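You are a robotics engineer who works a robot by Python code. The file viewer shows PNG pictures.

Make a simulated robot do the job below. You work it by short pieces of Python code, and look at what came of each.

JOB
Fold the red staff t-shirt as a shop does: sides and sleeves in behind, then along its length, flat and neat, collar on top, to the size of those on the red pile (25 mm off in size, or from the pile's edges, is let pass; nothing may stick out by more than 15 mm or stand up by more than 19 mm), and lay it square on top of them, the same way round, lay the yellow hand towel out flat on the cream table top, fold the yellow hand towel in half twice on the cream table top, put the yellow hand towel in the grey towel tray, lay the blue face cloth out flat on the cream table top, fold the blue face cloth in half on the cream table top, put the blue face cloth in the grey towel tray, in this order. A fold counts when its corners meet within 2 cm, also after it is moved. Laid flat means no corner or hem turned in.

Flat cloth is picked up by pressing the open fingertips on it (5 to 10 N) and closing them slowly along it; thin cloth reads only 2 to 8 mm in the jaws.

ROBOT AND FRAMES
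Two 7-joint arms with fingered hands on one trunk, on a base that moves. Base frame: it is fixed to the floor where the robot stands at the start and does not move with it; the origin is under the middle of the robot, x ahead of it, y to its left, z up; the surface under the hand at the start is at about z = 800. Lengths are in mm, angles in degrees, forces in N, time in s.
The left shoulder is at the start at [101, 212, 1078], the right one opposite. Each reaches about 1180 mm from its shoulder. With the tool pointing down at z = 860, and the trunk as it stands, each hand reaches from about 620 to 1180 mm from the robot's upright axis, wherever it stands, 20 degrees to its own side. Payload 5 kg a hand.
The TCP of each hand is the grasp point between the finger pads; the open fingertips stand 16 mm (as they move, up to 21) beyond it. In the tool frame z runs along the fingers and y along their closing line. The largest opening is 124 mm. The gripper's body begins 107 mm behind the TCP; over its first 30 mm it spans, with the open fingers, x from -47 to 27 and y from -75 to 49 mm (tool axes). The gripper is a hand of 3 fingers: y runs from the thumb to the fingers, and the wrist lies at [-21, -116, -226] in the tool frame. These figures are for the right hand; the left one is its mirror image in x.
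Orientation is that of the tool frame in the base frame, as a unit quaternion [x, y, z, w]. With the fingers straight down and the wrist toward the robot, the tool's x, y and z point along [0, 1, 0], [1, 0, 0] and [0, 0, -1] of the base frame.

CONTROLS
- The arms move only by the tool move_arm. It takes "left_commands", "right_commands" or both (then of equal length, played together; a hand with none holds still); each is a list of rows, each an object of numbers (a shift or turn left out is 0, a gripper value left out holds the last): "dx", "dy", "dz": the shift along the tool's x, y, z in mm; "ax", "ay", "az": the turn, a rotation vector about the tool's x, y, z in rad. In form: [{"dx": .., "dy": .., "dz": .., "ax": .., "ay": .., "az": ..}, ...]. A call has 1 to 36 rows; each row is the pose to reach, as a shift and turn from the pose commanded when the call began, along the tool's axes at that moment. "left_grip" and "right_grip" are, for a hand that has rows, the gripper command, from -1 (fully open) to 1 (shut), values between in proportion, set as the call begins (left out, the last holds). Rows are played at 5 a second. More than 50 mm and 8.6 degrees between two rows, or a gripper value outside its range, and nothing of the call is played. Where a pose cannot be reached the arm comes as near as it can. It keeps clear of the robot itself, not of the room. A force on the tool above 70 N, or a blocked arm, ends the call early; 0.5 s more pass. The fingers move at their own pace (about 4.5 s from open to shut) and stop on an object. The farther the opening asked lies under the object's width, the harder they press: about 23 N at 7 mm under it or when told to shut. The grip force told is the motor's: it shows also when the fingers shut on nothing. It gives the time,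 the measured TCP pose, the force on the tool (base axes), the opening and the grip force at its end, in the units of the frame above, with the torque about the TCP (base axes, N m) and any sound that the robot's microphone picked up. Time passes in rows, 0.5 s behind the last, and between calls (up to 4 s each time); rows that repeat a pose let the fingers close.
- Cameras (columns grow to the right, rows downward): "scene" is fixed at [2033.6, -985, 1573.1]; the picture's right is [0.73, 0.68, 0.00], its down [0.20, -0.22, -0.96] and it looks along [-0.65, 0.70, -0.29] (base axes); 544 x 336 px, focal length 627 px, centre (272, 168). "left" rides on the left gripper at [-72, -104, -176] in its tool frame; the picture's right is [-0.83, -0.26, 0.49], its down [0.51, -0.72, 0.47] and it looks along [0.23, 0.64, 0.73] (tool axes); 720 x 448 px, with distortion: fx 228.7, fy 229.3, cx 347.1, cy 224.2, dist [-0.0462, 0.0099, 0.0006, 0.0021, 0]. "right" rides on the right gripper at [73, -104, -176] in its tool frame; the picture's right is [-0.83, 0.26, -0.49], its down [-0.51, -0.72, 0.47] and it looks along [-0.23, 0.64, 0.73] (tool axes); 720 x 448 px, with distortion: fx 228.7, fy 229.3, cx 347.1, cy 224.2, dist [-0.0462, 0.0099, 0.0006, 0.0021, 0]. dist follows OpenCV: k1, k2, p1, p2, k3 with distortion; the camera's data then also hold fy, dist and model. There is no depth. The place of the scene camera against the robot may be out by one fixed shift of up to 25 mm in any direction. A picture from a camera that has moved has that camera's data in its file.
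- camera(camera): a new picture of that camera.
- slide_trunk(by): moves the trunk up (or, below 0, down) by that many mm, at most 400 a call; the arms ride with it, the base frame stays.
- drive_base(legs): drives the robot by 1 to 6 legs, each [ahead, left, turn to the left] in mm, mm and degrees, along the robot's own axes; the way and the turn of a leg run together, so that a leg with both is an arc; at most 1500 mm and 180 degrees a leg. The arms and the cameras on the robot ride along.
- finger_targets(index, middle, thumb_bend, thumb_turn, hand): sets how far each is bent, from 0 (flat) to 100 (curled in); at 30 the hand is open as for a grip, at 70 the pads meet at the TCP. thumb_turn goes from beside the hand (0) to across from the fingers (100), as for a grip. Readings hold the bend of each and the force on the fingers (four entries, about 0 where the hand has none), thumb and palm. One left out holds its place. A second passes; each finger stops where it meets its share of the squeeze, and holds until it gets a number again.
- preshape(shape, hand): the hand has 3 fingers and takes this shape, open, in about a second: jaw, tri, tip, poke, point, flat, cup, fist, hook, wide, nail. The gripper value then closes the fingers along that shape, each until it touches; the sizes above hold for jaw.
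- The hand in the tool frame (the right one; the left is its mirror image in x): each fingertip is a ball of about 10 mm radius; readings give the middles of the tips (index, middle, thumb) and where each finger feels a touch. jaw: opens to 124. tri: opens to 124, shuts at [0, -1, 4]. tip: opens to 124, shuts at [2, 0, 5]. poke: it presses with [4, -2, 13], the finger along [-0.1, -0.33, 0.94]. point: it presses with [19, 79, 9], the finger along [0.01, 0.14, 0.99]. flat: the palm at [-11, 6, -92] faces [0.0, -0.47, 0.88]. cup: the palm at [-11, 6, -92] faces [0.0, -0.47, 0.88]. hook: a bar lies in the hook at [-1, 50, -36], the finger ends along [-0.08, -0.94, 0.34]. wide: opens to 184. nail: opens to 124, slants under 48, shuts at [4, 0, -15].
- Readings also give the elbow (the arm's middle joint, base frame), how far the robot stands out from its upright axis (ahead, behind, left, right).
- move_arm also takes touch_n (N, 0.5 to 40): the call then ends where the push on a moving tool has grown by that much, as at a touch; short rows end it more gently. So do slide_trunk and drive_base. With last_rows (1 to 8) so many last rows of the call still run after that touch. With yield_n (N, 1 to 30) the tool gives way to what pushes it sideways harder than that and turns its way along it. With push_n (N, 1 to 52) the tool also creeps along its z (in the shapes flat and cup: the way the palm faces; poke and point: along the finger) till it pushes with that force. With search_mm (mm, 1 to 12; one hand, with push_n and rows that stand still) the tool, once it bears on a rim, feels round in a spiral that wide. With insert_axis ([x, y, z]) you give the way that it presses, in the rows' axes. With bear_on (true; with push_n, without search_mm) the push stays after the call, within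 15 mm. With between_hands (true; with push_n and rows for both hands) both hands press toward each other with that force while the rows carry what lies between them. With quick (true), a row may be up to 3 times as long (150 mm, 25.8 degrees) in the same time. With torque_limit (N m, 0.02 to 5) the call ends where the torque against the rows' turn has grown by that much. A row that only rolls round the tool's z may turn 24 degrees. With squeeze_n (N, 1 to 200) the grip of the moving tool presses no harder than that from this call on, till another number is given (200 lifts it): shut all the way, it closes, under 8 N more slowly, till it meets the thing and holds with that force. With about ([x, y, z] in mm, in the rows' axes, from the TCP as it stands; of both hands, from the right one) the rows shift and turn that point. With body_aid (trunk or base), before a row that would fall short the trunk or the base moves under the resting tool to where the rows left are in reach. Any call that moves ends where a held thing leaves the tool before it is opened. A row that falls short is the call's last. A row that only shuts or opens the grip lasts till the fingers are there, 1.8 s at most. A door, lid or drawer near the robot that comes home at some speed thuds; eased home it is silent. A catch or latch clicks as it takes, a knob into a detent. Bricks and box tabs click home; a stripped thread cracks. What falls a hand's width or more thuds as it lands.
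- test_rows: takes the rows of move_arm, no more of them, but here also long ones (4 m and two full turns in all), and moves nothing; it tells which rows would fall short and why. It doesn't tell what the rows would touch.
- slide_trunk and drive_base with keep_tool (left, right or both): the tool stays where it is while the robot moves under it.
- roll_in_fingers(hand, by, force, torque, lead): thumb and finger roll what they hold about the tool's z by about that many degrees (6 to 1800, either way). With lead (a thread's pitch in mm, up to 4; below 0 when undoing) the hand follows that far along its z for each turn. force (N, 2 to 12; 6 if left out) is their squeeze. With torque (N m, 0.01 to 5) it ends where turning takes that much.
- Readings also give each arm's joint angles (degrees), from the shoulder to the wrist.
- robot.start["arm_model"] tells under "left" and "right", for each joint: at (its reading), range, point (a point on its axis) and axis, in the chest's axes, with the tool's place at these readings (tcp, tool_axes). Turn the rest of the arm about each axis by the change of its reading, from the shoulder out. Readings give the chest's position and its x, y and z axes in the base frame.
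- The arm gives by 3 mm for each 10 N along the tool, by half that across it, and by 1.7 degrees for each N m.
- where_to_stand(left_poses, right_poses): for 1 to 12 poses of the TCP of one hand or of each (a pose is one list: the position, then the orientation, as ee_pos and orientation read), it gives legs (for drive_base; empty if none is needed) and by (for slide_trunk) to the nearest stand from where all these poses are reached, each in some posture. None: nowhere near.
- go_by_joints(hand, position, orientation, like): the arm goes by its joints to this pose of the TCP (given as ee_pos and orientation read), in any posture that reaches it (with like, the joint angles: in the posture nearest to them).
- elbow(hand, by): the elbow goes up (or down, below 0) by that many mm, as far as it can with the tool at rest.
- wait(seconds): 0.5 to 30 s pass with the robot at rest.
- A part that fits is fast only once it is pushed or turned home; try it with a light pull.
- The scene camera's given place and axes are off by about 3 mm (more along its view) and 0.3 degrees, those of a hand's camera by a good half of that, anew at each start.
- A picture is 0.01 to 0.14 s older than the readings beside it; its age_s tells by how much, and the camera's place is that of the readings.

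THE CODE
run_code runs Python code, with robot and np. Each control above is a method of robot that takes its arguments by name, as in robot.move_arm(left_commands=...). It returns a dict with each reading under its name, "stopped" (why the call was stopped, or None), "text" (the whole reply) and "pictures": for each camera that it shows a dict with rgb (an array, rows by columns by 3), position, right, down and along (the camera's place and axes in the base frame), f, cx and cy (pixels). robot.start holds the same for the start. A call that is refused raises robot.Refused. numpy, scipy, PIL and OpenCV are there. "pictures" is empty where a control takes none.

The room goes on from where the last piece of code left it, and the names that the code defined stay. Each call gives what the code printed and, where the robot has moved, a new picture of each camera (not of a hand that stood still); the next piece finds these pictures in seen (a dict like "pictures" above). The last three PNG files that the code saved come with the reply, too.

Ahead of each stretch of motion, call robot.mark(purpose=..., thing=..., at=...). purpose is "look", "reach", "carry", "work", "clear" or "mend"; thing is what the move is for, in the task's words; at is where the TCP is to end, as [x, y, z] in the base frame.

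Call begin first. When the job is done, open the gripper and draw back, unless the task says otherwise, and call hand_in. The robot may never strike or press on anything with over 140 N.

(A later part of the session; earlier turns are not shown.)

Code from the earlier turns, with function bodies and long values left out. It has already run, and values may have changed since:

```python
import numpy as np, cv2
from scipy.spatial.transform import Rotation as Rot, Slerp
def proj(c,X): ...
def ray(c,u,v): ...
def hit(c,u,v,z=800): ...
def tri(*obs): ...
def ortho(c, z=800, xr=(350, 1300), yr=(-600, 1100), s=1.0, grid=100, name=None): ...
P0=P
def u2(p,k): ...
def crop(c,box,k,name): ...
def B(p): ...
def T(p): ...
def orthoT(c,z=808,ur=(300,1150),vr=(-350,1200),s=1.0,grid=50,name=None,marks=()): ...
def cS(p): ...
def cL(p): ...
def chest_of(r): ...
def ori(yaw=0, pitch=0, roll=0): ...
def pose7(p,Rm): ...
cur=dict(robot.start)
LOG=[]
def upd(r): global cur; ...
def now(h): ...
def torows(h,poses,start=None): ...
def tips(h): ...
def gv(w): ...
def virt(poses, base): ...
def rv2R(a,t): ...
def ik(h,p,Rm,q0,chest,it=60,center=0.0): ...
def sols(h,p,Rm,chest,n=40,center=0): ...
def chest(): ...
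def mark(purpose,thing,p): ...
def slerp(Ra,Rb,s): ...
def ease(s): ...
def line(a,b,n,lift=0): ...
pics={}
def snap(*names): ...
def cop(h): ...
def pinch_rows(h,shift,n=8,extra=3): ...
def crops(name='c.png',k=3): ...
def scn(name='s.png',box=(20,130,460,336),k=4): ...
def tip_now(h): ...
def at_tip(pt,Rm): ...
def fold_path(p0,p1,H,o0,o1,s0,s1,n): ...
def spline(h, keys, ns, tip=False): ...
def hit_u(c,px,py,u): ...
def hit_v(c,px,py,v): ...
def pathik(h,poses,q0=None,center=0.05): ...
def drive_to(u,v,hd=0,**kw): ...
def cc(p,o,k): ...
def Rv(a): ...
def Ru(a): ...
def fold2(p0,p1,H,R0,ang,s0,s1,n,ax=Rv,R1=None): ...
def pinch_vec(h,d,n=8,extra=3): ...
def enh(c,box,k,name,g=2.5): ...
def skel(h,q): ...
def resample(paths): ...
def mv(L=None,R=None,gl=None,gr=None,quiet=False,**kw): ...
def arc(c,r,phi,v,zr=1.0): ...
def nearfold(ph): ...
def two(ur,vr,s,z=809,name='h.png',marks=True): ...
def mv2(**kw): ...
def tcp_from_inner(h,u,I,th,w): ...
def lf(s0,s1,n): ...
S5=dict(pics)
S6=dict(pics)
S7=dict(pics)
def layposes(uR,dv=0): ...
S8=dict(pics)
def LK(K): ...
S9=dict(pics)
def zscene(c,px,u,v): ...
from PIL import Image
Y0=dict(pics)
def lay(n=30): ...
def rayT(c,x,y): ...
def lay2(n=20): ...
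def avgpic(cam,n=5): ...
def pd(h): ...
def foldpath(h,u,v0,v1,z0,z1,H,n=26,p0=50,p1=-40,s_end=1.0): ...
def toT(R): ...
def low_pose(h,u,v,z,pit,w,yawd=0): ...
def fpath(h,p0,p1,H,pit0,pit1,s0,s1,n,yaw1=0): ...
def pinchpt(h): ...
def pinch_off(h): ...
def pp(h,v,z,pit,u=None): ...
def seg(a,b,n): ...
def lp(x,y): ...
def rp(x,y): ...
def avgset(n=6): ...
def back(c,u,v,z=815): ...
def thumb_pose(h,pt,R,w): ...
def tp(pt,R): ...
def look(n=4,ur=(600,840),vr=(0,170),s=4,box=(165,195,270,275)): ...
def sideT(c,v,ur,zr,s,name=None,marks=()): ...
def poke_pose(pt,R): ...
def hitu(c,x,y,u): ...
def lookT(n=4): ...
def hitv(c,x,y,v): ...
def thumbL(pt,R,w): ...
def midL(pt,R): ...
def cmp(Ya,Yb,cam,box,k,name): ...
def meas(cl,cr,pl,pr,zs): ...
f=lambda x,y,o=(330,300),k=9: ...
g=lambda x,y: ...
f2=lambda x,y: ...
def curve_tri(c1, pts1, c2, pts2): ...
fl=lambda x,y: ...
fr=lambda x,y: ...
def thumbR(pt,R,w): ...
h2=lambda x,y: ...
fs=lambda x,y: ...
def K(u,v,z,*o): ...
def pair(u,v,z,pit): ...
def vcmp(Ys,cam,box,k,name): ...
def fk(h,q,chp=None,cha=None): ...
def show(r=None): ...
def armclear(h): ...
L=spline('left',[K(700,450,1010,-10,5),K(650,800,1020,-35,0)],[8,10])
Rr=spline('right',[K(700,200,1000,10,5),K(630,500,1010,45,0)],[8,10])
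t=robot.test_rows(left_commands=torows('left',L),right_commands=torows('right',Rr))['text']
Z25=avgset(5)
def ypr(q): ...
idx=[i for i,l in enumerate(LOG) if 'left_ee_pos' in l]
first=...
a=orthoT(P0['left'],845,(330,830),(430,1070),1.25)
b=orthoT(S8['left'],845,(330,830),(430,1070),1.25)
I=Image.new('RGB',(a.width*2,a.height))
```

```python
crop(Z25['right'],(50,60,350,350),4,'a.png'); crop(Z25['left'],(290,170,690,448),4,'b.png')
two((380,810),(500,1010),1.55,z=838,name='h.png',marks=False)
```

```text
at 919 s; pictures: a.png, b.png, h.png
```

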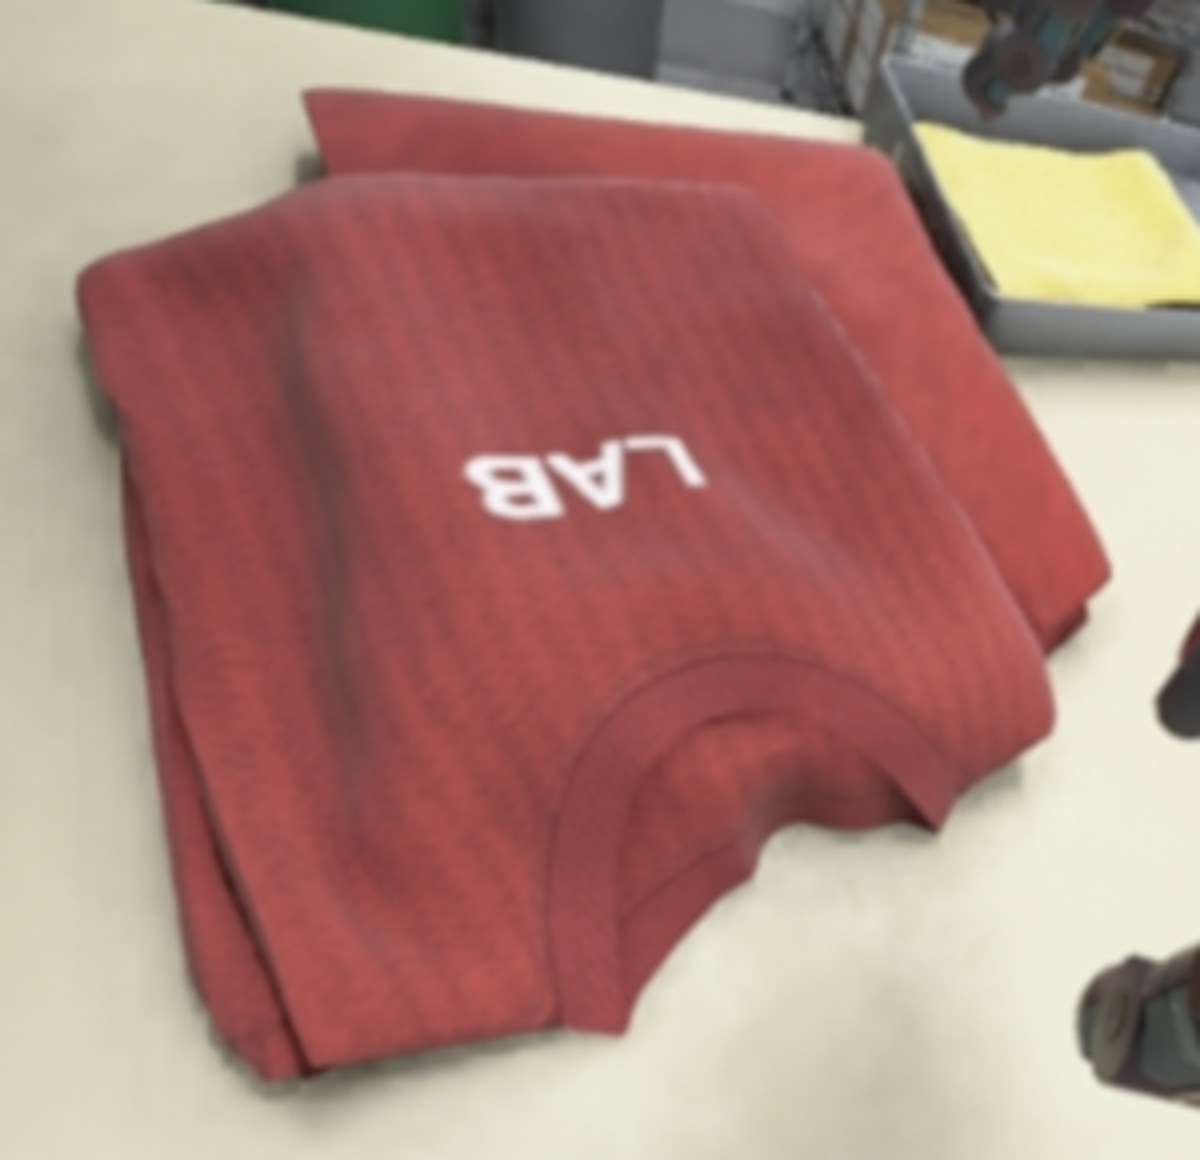

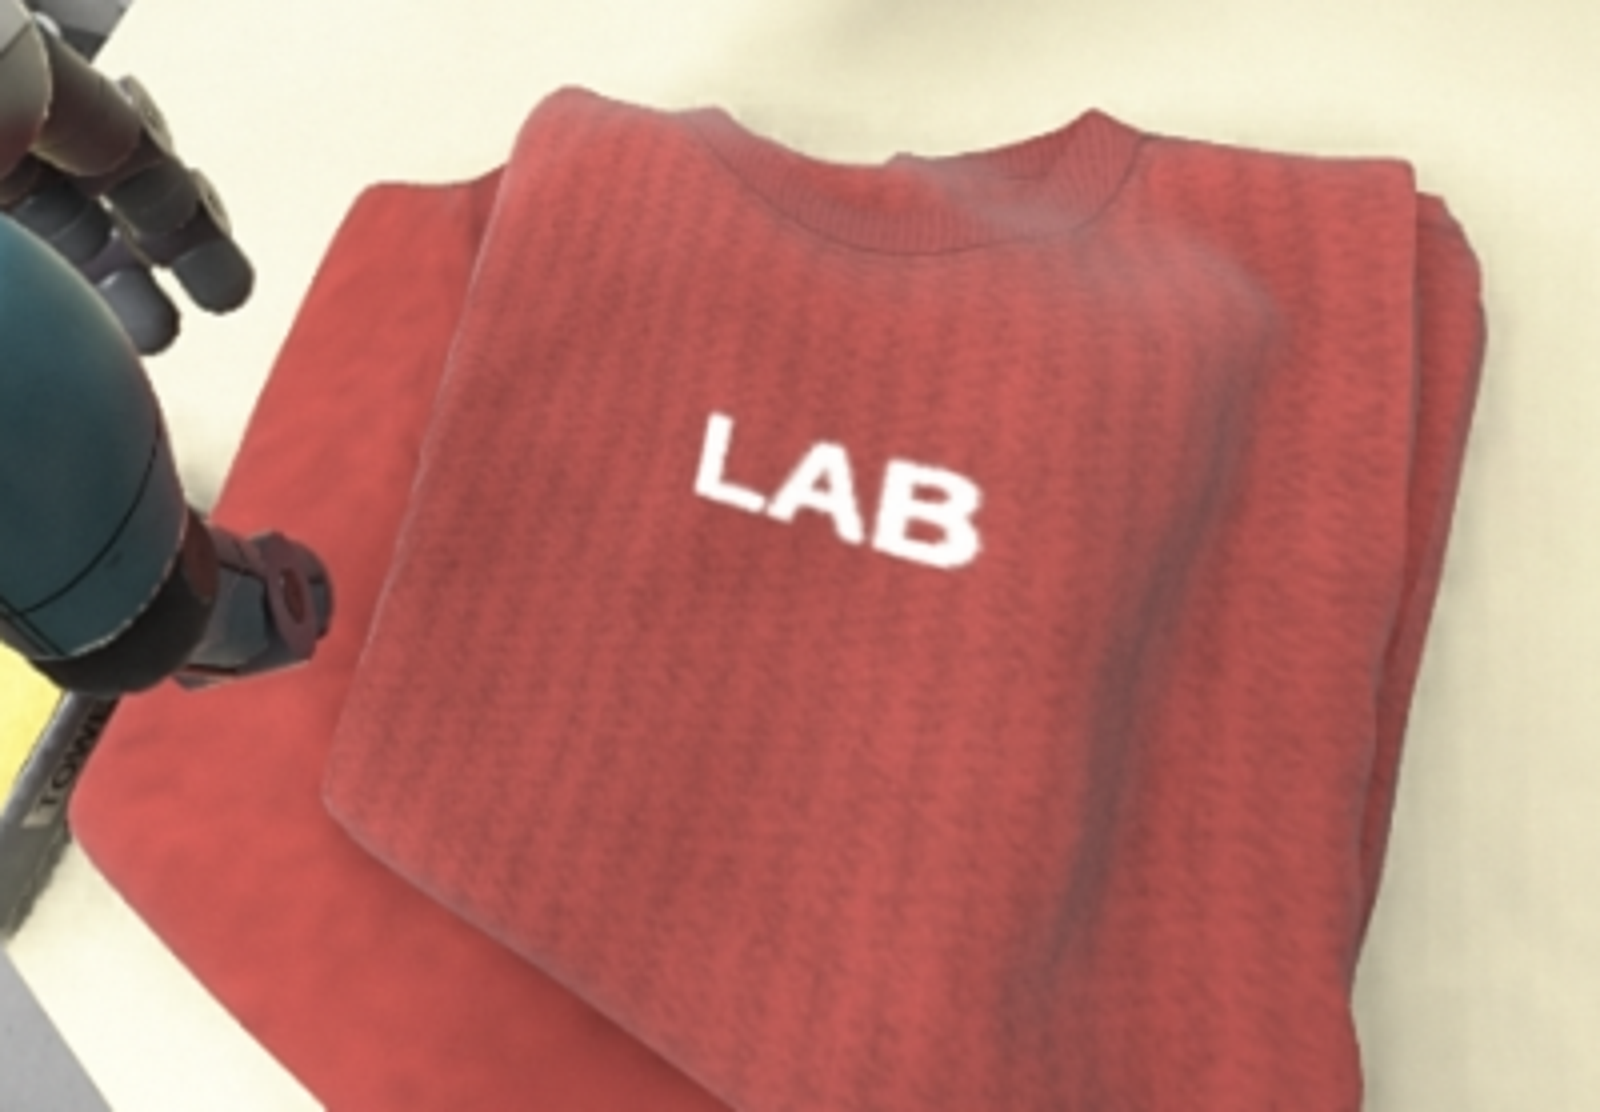

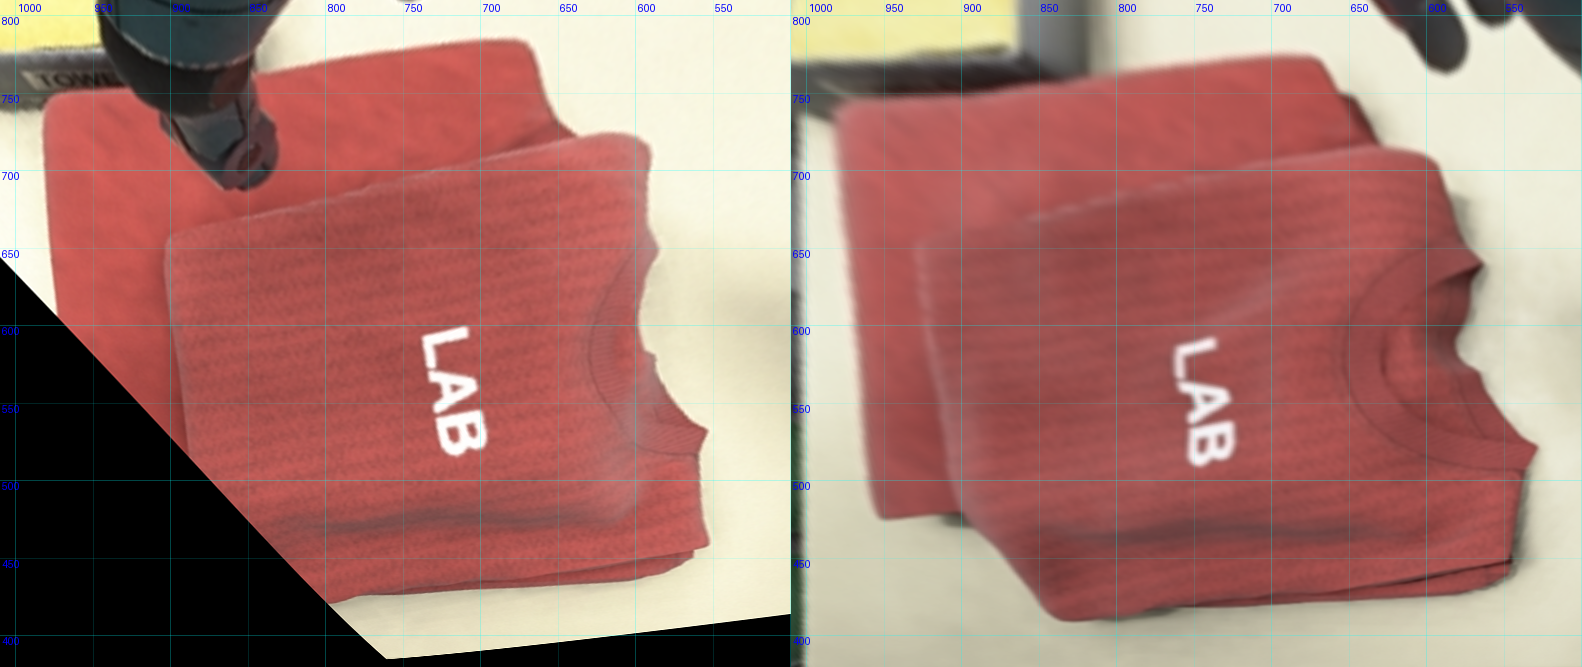

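```python
cl,cr,cs=Z25['left'],Z25['right'],Z25['scene']
fl=lambda x,y:f(x,y,(290,170),4); fr=lambda x,y:f(x,y,(50,60),4)
for nm,pl,pr in [('L corner',(696,494),(680,437)),('L top',(718,414),(700,487)),('shirt FL',(328,805),(745,190)),('pile FL',(75,820),(880,153)),('pile FR',(372,187),(1110,578)),('collar near',(1096,109),(626,1034)),('collar far',(720,108),(940,832)),('shoulder near',(1410,163),(312,1066)),('shirt FR',(580,88),(1052,730)),('hem near',(1440,198),(268,1078))]:
    X,res=tri((cl,*fl(*pl)),(cr,*fr(*pr))); print(nm,T(X).round(0),res)
print('pile NL',T(hit(cr,*fr(305,92),838)).round(0),'shirt NL',T(hit(cr,*fr(82,278),825)).round(0))
# scene: pile corners start vs now
fs=lambda x,y:f(x,y,(222,142),8)
for nm,a_ in [('FL0',(903,203)),('FR0',(598,375)),('NR0',(108,262)),('NL0',(465,112))]: print(nm,T(hit(cs,*fs(*a_),838)).round(0))
print('FR now',T(hit(cs,*fs(845,1295-960),838)).round(0),'FL now',T(hit(cs,*fs(1085,1118-960),838)).round(0))
```

```text
L corner [585. 743. 862.] [np.float64(3.1), np.float64(3.1)]
L top [588. 716. 865.] [np.float64(4.3), np.float64(4.3)]
shirt FL [642. 894. 864.] [np.float64(2.0), np.float64(2.0)]
pile FL [740. 976. 840.] [np.float64(1.0), np.float64(1.0)]
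pile FR [777. 671. 837.] [np.float64(3.8), np.float64(3.8)]
collar near [528. 533. 807.] [np.float64(4.1), np.float64(4.1)]
collar far [654. 570. 812.] [np.float64(2.5), np.float64(2.5)]
shoulder near [453. 549. 832.] [np.float64(4.5), np.float64(4.5)]
shirt FR [705. 594. 842.] [np.float64(1.3), np.float64(1.3)]
hem near [442. 551. 821.] [np.float64(5.2), np.float64(5.2)]
pile NL [476. 952. 838.] shirt NL [407. 848. 825.]
FL0 [694. 860. 838.]
FR0 [716. 551. 838.]
NR0 [432. 552. 838.]
NL0 [421. 867. 838.]
FR now [777. 664. 838.] FL now [730. 983. 838.]
at 919 s; pictures: none, as the robot has not moved
```

```python
L=spline('left',[K(622,858,930,-50,1),K(618,860,882,-50,1)],[6,4])
Rr=spline('right',[K(658,680,935,50,1),K(662,686,882,50,1)],[6,4])
t=robot.test_rows(left_commands=torows('left',L),right_commands=torows('right',Rr))['text']; print(t[:300])
t2=robot.test_rows(left_commands=torows('left',L+[K(710,878,866,-50,1),K(712,945,866,-60,1)]),right_commands=torows('right',Rr+[K(738,701,866,50,1)]*2))['text']; print(t2[:200])
assert t.startswith('every') and t2.startswith('every')
mark('mend','red staff t-shirt',L[-1][0])
mv2(L=L,R=Rr,gl=gv(32),gr=gv(32))
mv2(L=[now('left')]*8,R=[now('right')]*8,push_n=3.5)
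print(armclear('left')); print(armclear('right')); print(tips('left').round(),tips('right').round())
Z26=avgset(4); pics.update(Z26)
two((380,810),(500,1010),1.55,z=850,name='h.png')
crop(Z26['scene'],(222,132,378,202),8,'b.png')
```

```text
every row is in reach
left fingertips at the last pose, as now bent (base frame): [[528.0, 897.0, 878.0], [545.0, 915.0, 878.0], [475.0, 958.0, 878.0]]
right fingertips at the last pose, as now bent (base frame): [[585.0, 801.0, 880.0], [605.0, 788.0, 879.0], [548.0, 729.0, 879.0]]
every row is in reach
left fingertips at the last pose, as now bent (base frame): [[604.0, 989.0, 862.0], [624.0, 1004.0, 862.0], [563.0, 1058.0, 861.0]]
right fingertips at the last pose, as now bent
t 921.6 stopped: None
  left [617.3 860.3 882.6] F [0.5, 0.0, -0.9] w 32.9 g 0.1 q [69, 76, -76, 107, 93, -37, -28] elb [ 187. 1161. 1252.]
  right [661.3 685.4 883.3] F [0.1, -0.2, 1.1] w 31.7 g 0.1 q [61, 14, -62, 98, 36, -69, 17] elb [ 404.  195. 1014.]
t 923.5 stopped: None
  left [617.3 859.6 869.1] F [0.5, -0.3, 0.1] w 32.9 g 0.1 q [68, 75, -76, 106, 92, -36, -29] elb [ 189. 1159. 1246.]
  right [661.2 685.6 877.5] F [0.1, -0.1, 1.2] w 31.7 g 0.0 q [60, 14, -62, 98, 36, -68, 17] elb [ 402.  195. 1012.]
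[([189.0, 1158.0], 1186), ([318.0, 1090.0], 1121), ([392.0, 1052.0], 1090), ([454.0, 1019.0], 1071), ([557.0, 964.0], 1038)]
[([401.0, 194.0], 952), ([471.0, 329.0], 971), ([511.0, 407.0], 989), ([545.0, 472.0], 1011), ([601.0, 580.0], 1046)]
[[628. 835. 865.]
 [646. 849. 864.]
 [600. 880. 866.]] [[672. 710. 874.]
 [690. 697. 873.]
 [644. 665. 873.]]
at 924 s; pictures: scene, right, left, h.png, b.png
```

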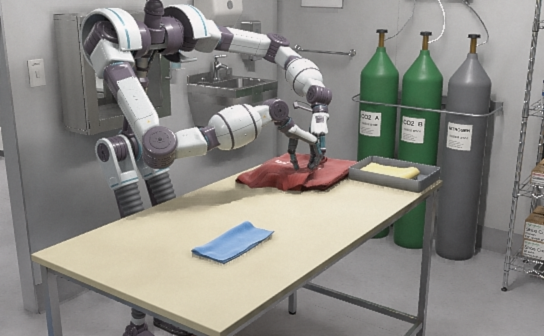

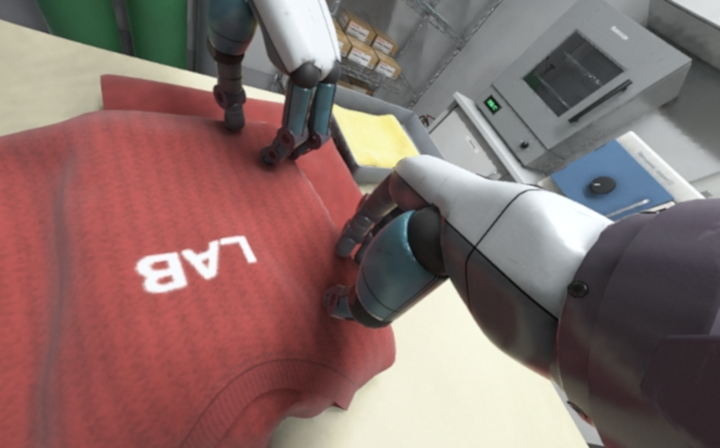

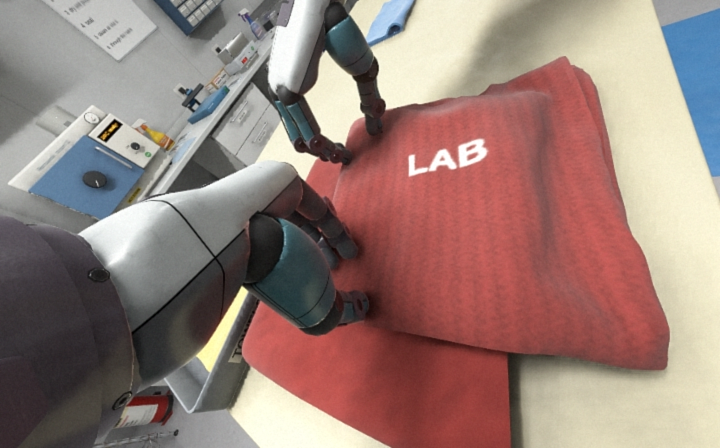

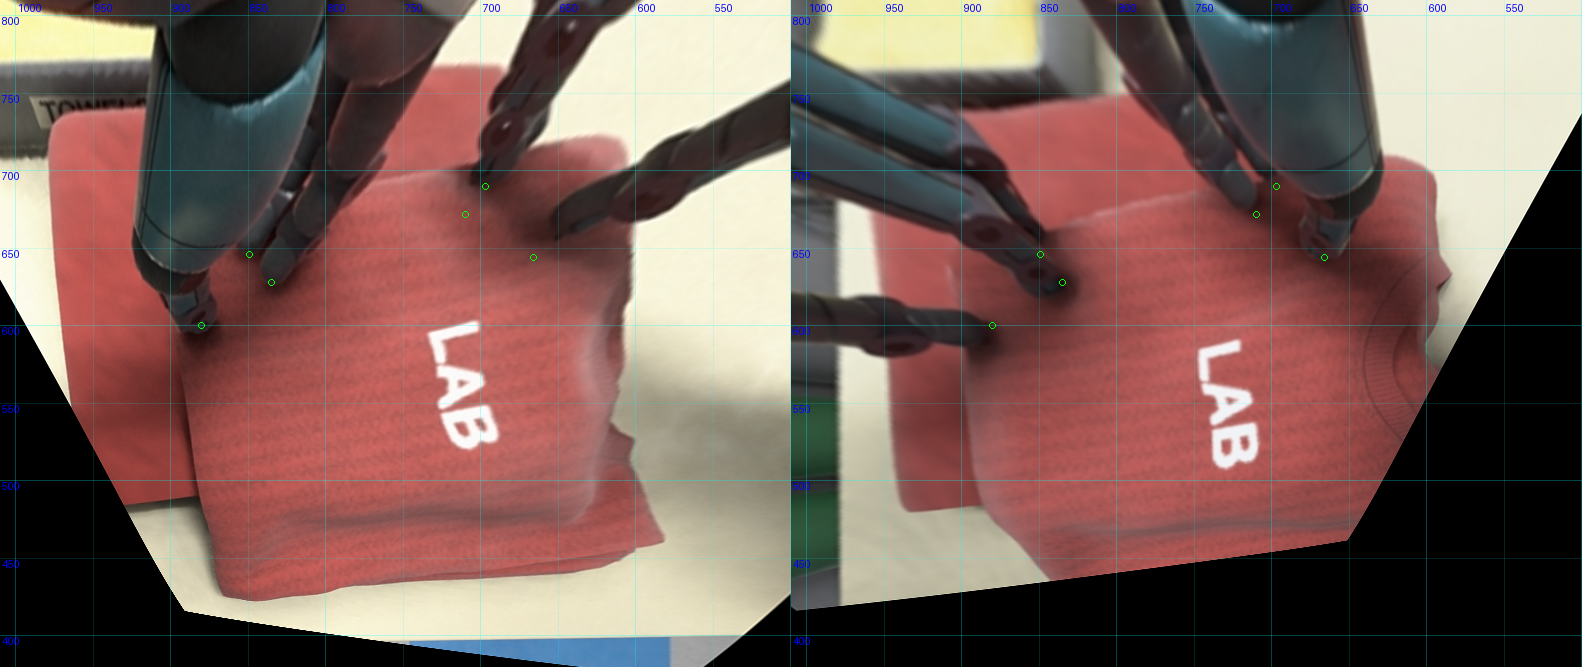

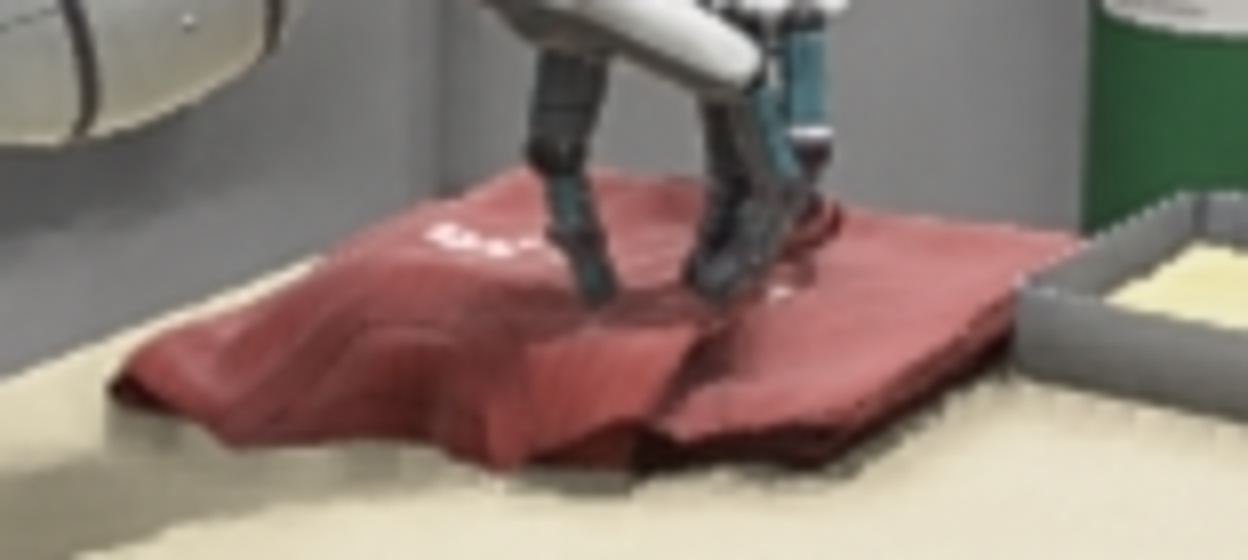

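```python
mark('mend','red staff t-shirt',now('left')[0]+[26,5,-6])
mv2(L=pinch_vec('left',(0,0,-5),3,4),R=pinch_vec('right',(0,0,-12),3,4),push_n=4)
mv2(L=pinch_vec('left',(26,5,0),7,1),R=pinch_vec('right',(22,4,0),7,1),push_n=4)
Z27=avgset(4); pics.update(Z27)
two((380,810),(500,1010),1.55,z=850,name='h.png')
vcmp([Z26,Z27],'scene',(222,142,378,202),8,'b.png')
```

```text
t 925.4 stopped: None
  left [617.5 859.5 865.3] F [0.6, -0.4, 3.7] w 32.1 g 0.0 q [68, 75, -76, 106, 92, -35, -29] elb [ 190. 1158. 1245.]
  right [661.1 685.3 866.6] F [0.0, -0.2, 1.9] w 32.5 g 0.0 q [60, 14, -63, 97, 36, -67, 16] elb [ 398.  196. 1008.]
t 927.6 stopped: None
  left [642.3 864.  863. ] F [-2.2, -1.0, 3.8] w 27.0 g 0.4 q [68, 72, -75, 102, 94, -37, -32] elb [ 207. 1150. 1234.]
  right [682.6 689.5 864.6] F [-1.3, -0.4, 3.0] w 32.1 g 0.2 q [61, 13, -62, 93, 37, -66, 15] elb [ 406.  206. 1014.]
at 928 s; pictures: scene, right, left, h.png, b.png
```

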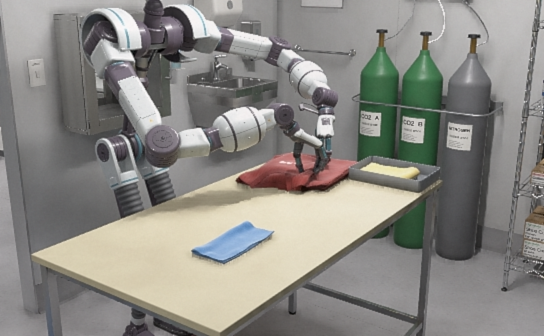

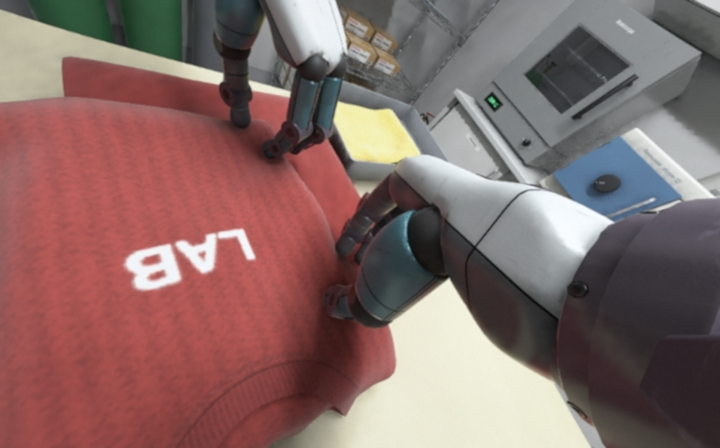

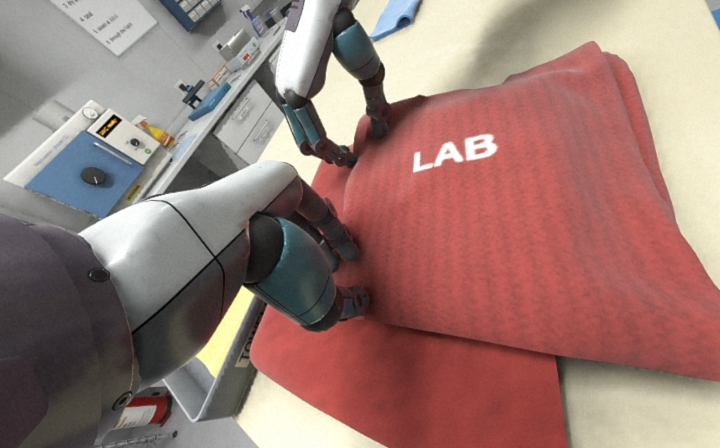

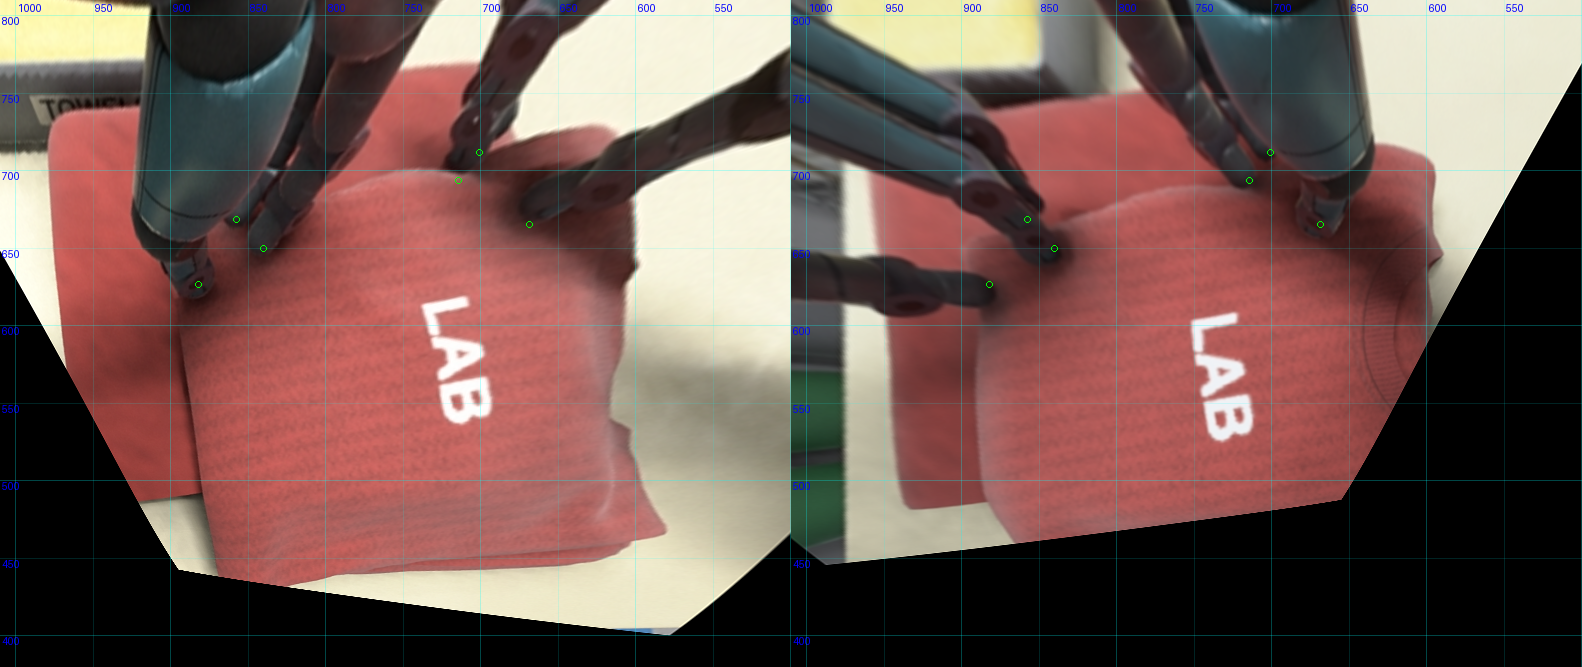

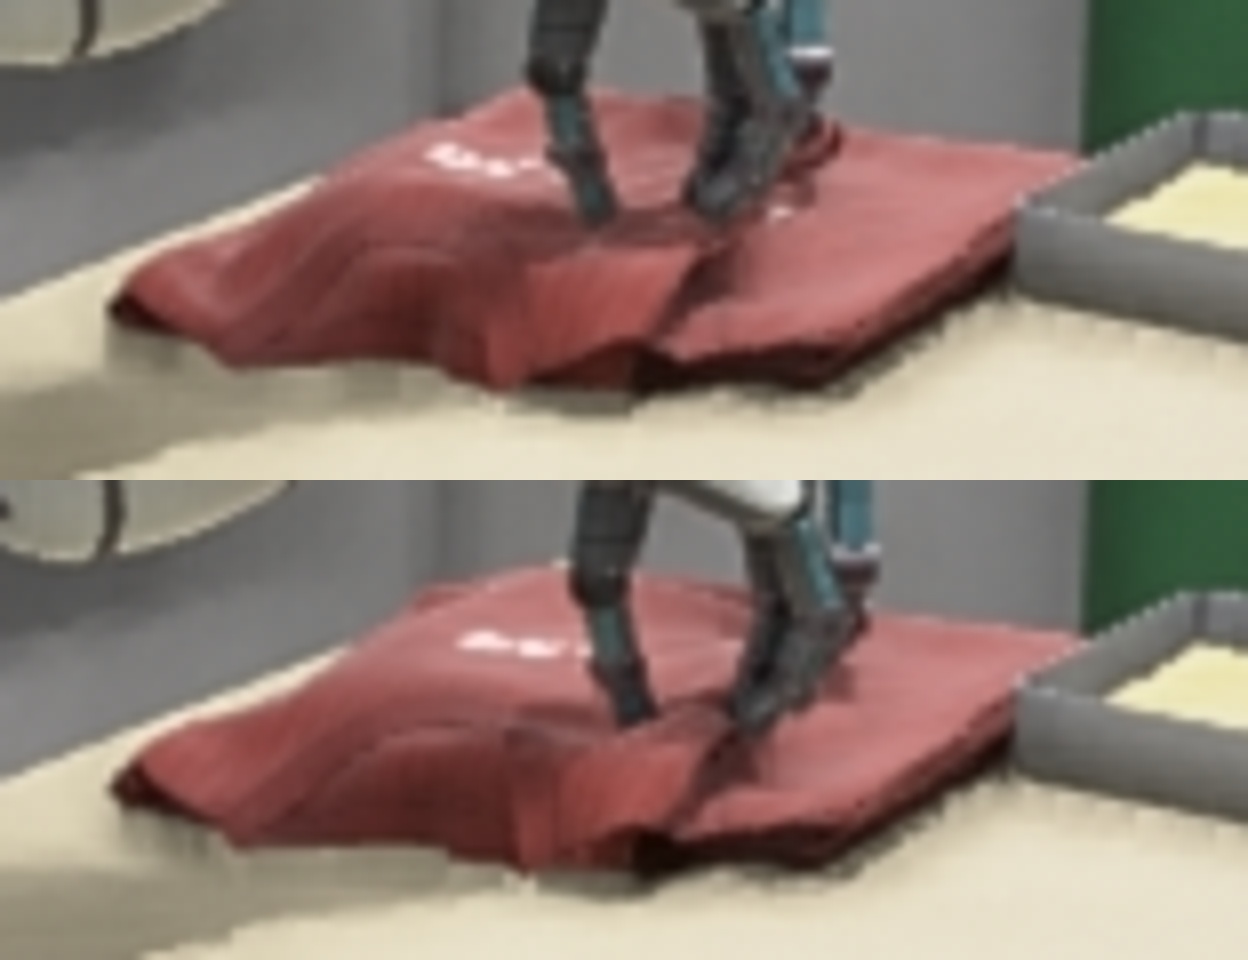

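```python
mark('mend','red staff t-shirt',now('left')[0]+[-25,-5,0])
mv2(L=pinch_vec('left',(-25,-4.5,0),7,1),R=pinch_vec('right',(-21.5,-4,0),7,1),push_n=3.5)
Z28=avgset(4); pics.update(Z28)
two((380,810),(500,1010),1.55,z=850,name='h.png')
vcmp([Z26,Z28],'scene',(222,142,378,202),8,'b.png')
for pit in (-38,-25):
  for (u,v,z) in [(520,955,876),(520,890,984),(450,860,830)]:
    t=robot.test_rows(right_commands=torows('right',[K(560,720,1000,80,0),K(u,v,z+100,90,pit),K(u,v,z,90,pit)]))['text']
    print(pit,u,v,z,t[:260].replace('\n',' '))
```

```text
t 929.4 stopped: None
  left [619.8 860.3 862.9] F [3.1, 0.2, 2.9] w 27.2 g 0.0 q [67, 74, -75, 105, 92, -35, -30] elb [ 190. 1157. 1242.]
  right [662.9 685.3 864.2] F [1.5, 0.7, 3.8] w 31.7 g 0.0 q [60, 14, -62, 96, 35, -67, 16] elb [ 397.  197. 1007.]
-38 520 955 876 right hand would fall short: row 2, 3 (row 2: the arm would meet the other arm; short by 129.0 mm and 21.0 degrees; no clear posture reaches the last pose from here; it does with the base 0.0 mm ahead and 100.0 to the left and the trunk moved by -150.0; with b
-38 520 890 984 right hand would fall short: row 2, 3 (row 2: the arm would meet the other arm; short by 70.0 mm and 14.0 degrees; the last pose is in reach with the trunk moved by -100.0 mm; with body_aid the robot looks for a place from which the rows are in reach) right fi
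-38 450 860 830 right hand would fall short: row 3 (row 3: the arm would meet the other arm; short by 53.0 mm and 0.0 degrees; the last pose is in reach with the trunk moved by -50.0 mm; with body_aid the robot looks for a place from which the rows are in reach) right fingert
-25 520 955 876 right hand would fall short: row 2, 3 (row 2: the arm would meet the other arm; short by 123.0 mm and 14.0 degrees; the last pose is in reach with the trunk moved by -200.0 mm; with body_aid the robot looks for a place from which the rows are in reach) right f
-25 520 890 984 right hand would fall short: row 2, 3 (row 2: the arm would meet the other arm; short by 64.0 mm and 9.0 degrees; the last pose is in reach with the trunk moved by -100.0 mm; with body_aid the robot looks for a place from which the rows are in reach) right fin
-25 450 860 830 right hand would fall short: row 3 (row 3: the arm would meet the other arm; short by 22.0 mm and 0.0 degrees; the last pose is in reach with the trunk moved by -50.0 mm; with body_aid the robot looks for a place from which the rows are in reach) right fingert
at 931 s; pictures: scene, right, left, h.png, b.png
```

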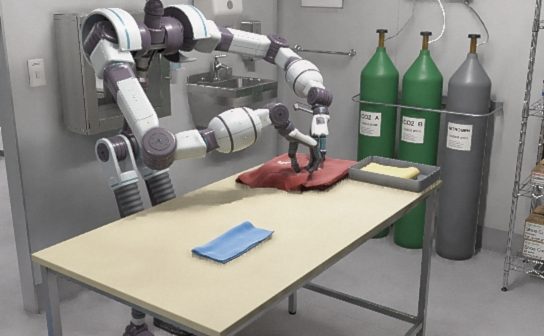

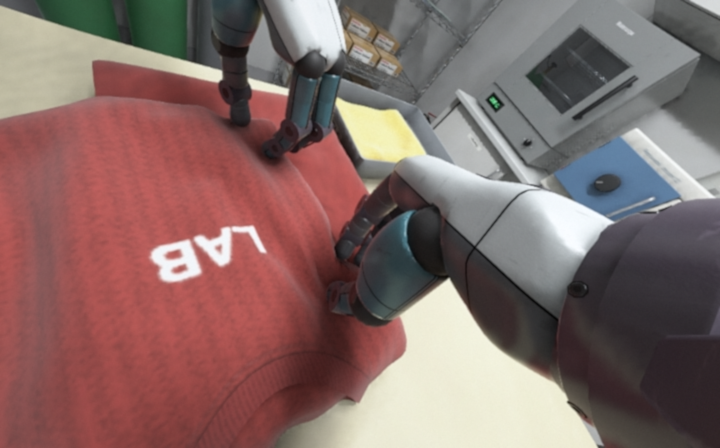

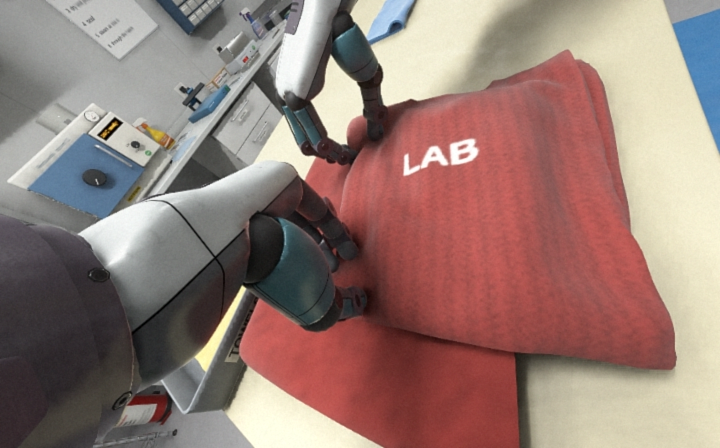

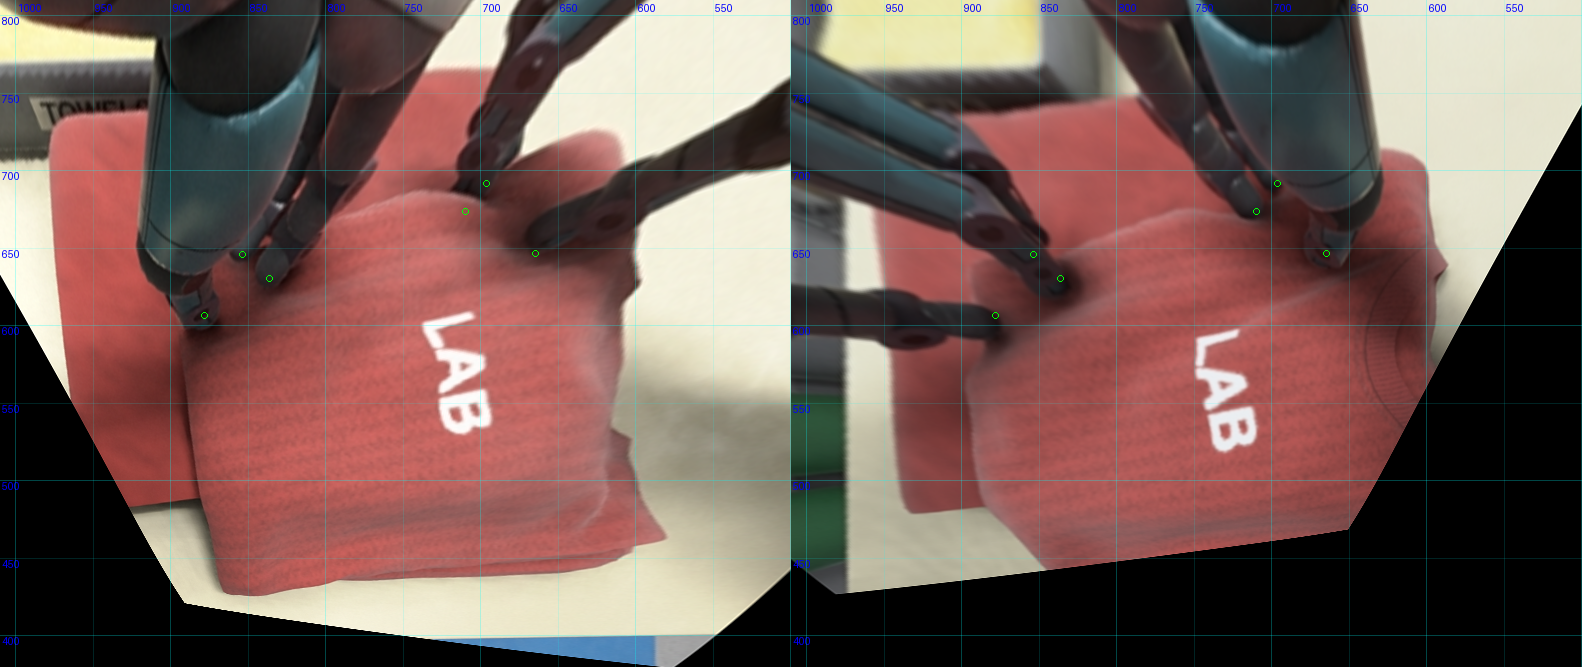

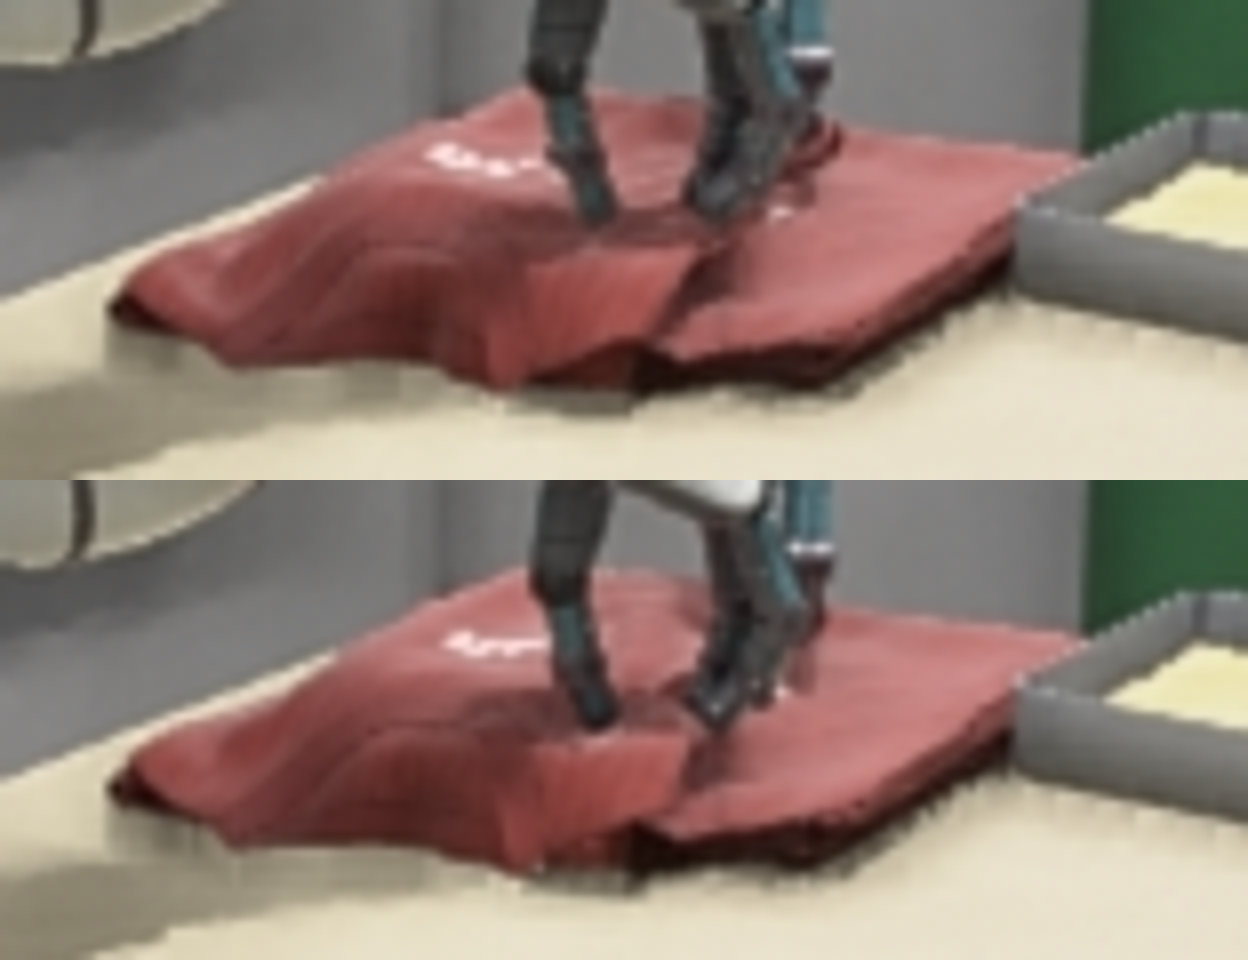

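```python
def P7(k): return [float(x) for x in B(k[0])]+[float(x) for x in Rot.from_matrix(k[1]).as_quat()]
for nm,Ls,Rs in [('here',[K(630,885,860,-85,45),K(710,570,1191,-87,0),K(700,972,876,-87,38)],[K(452,858,830,95,-42),K(526,562,1191,93,0),K(516,962,876,93,-38)]),
                 ('home',[K(575,770,860,-85,45),K(651,450,1191,-90,0),K(650,863,876,-90,38)],[K(397,745,830,95,-42),K(466,451,1191,90,0),K(465,863,876,90,-38)])]:
    r_=robot.where_to_stand(left_poses=[P7(k) for k in Ls],right_poses=[P7(k) for k in Rs]); print(nm,r_['text'][:400])
print(cur['stands out'],cur['trunk travel left (down, up)'])
crop(Z28['scene'],(60,0,330,220),5,'b.png')
```

```text
here legs: [[150.0, 150.0, 0.0]]
by: -100.0
home legs: []
by: -200.0
[710.0, 260.0, 740.0, 380.0] [-521.0, 42.0]
at 935 s; pictures: scene, b.png
```

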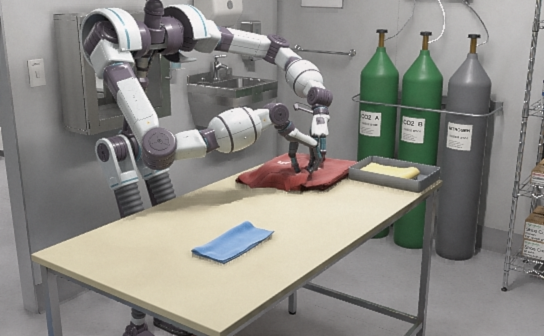

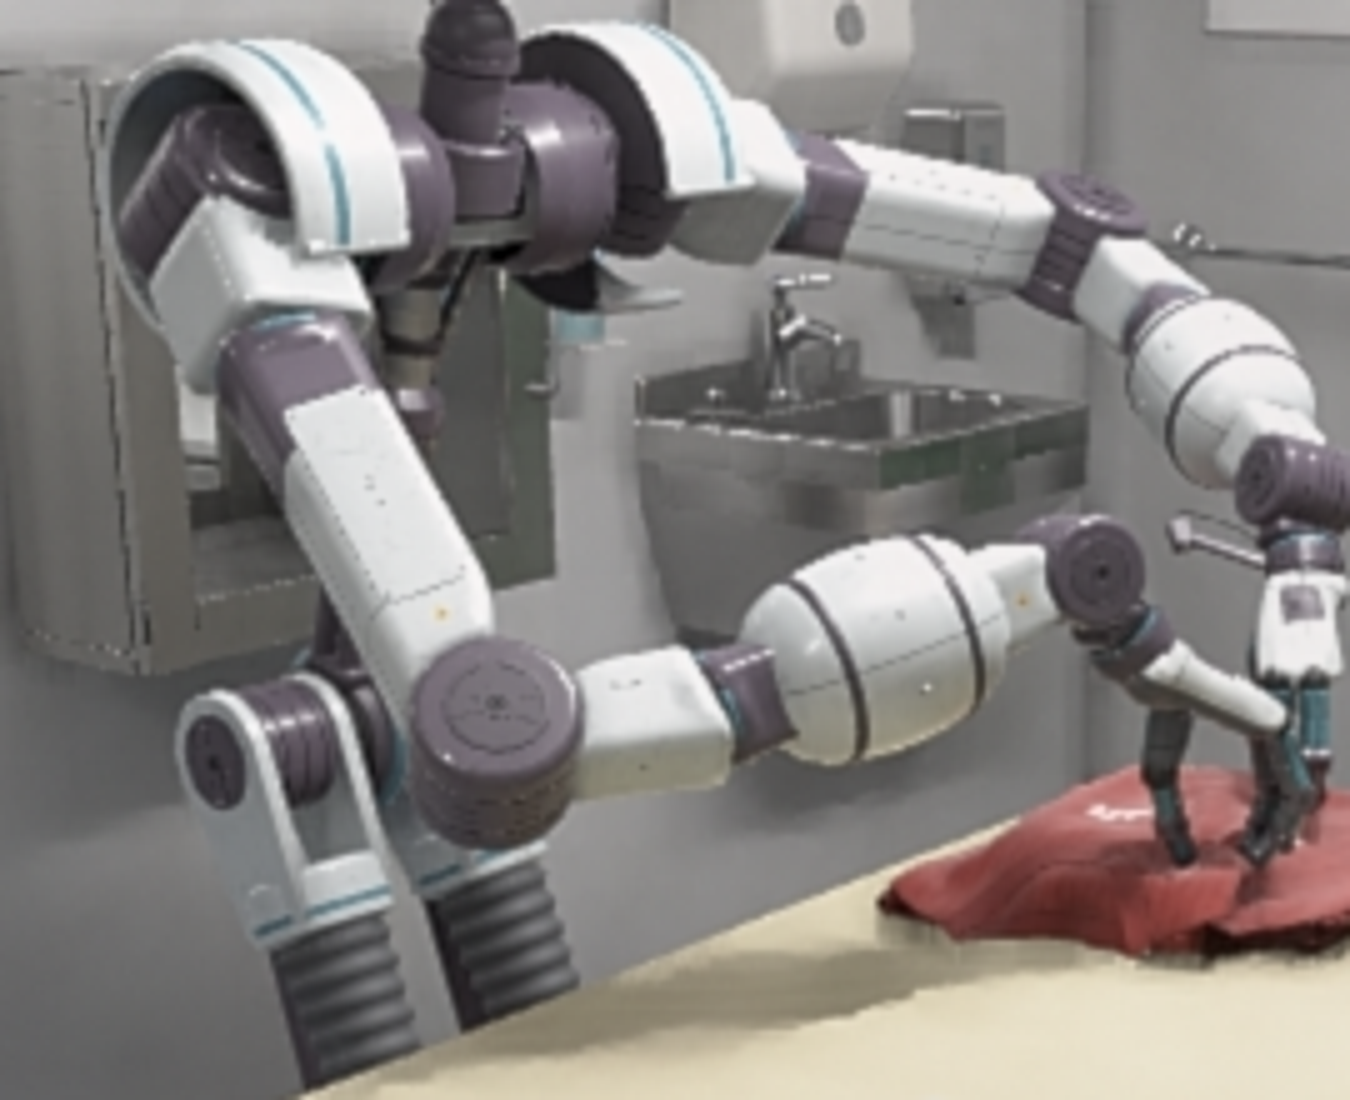

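```python
pl,Rl=now('left'); pr,Rr0=now('right')
L=spline('left',[(pl+[7,1,2],Rl),(pl+[9,2,30],Rl),K(670,960,935,-80,15),K(703,1006,880,-87,24),K(703,1002,828,-87,25)],[3,3,7,5,5])
Rr=spline('right',[(pr+[7,1,2],Rr0),(pr+[9,2,30],Rr0),K(640,620,980,50,0),K(600,560,1000,55,0),K(590,550,1000,55,0)],[3,3,7,5,5])
t=robot.test_rows(left_commands=torows('left',L+[K(648,875,826,-87,25)]),right_commands=torows('right',Rr+[Rr[-1]]))['text']; print(t[:500])
```

```text
every row is in reach
left fingertips at the last pose, as now bent (base frame): [[528.0, 923.0, 830.0], [550.0, 930.0, 828.0], [529.0, 968.0, 811.0]]
right fingertips at the last pose, as now bent (base frame): [[518.0, 642.0, 993.0], [540.0, 632.0, 994.0], [505.0, 599.0, 995.0]]
at 935 s; pictures: scene
```

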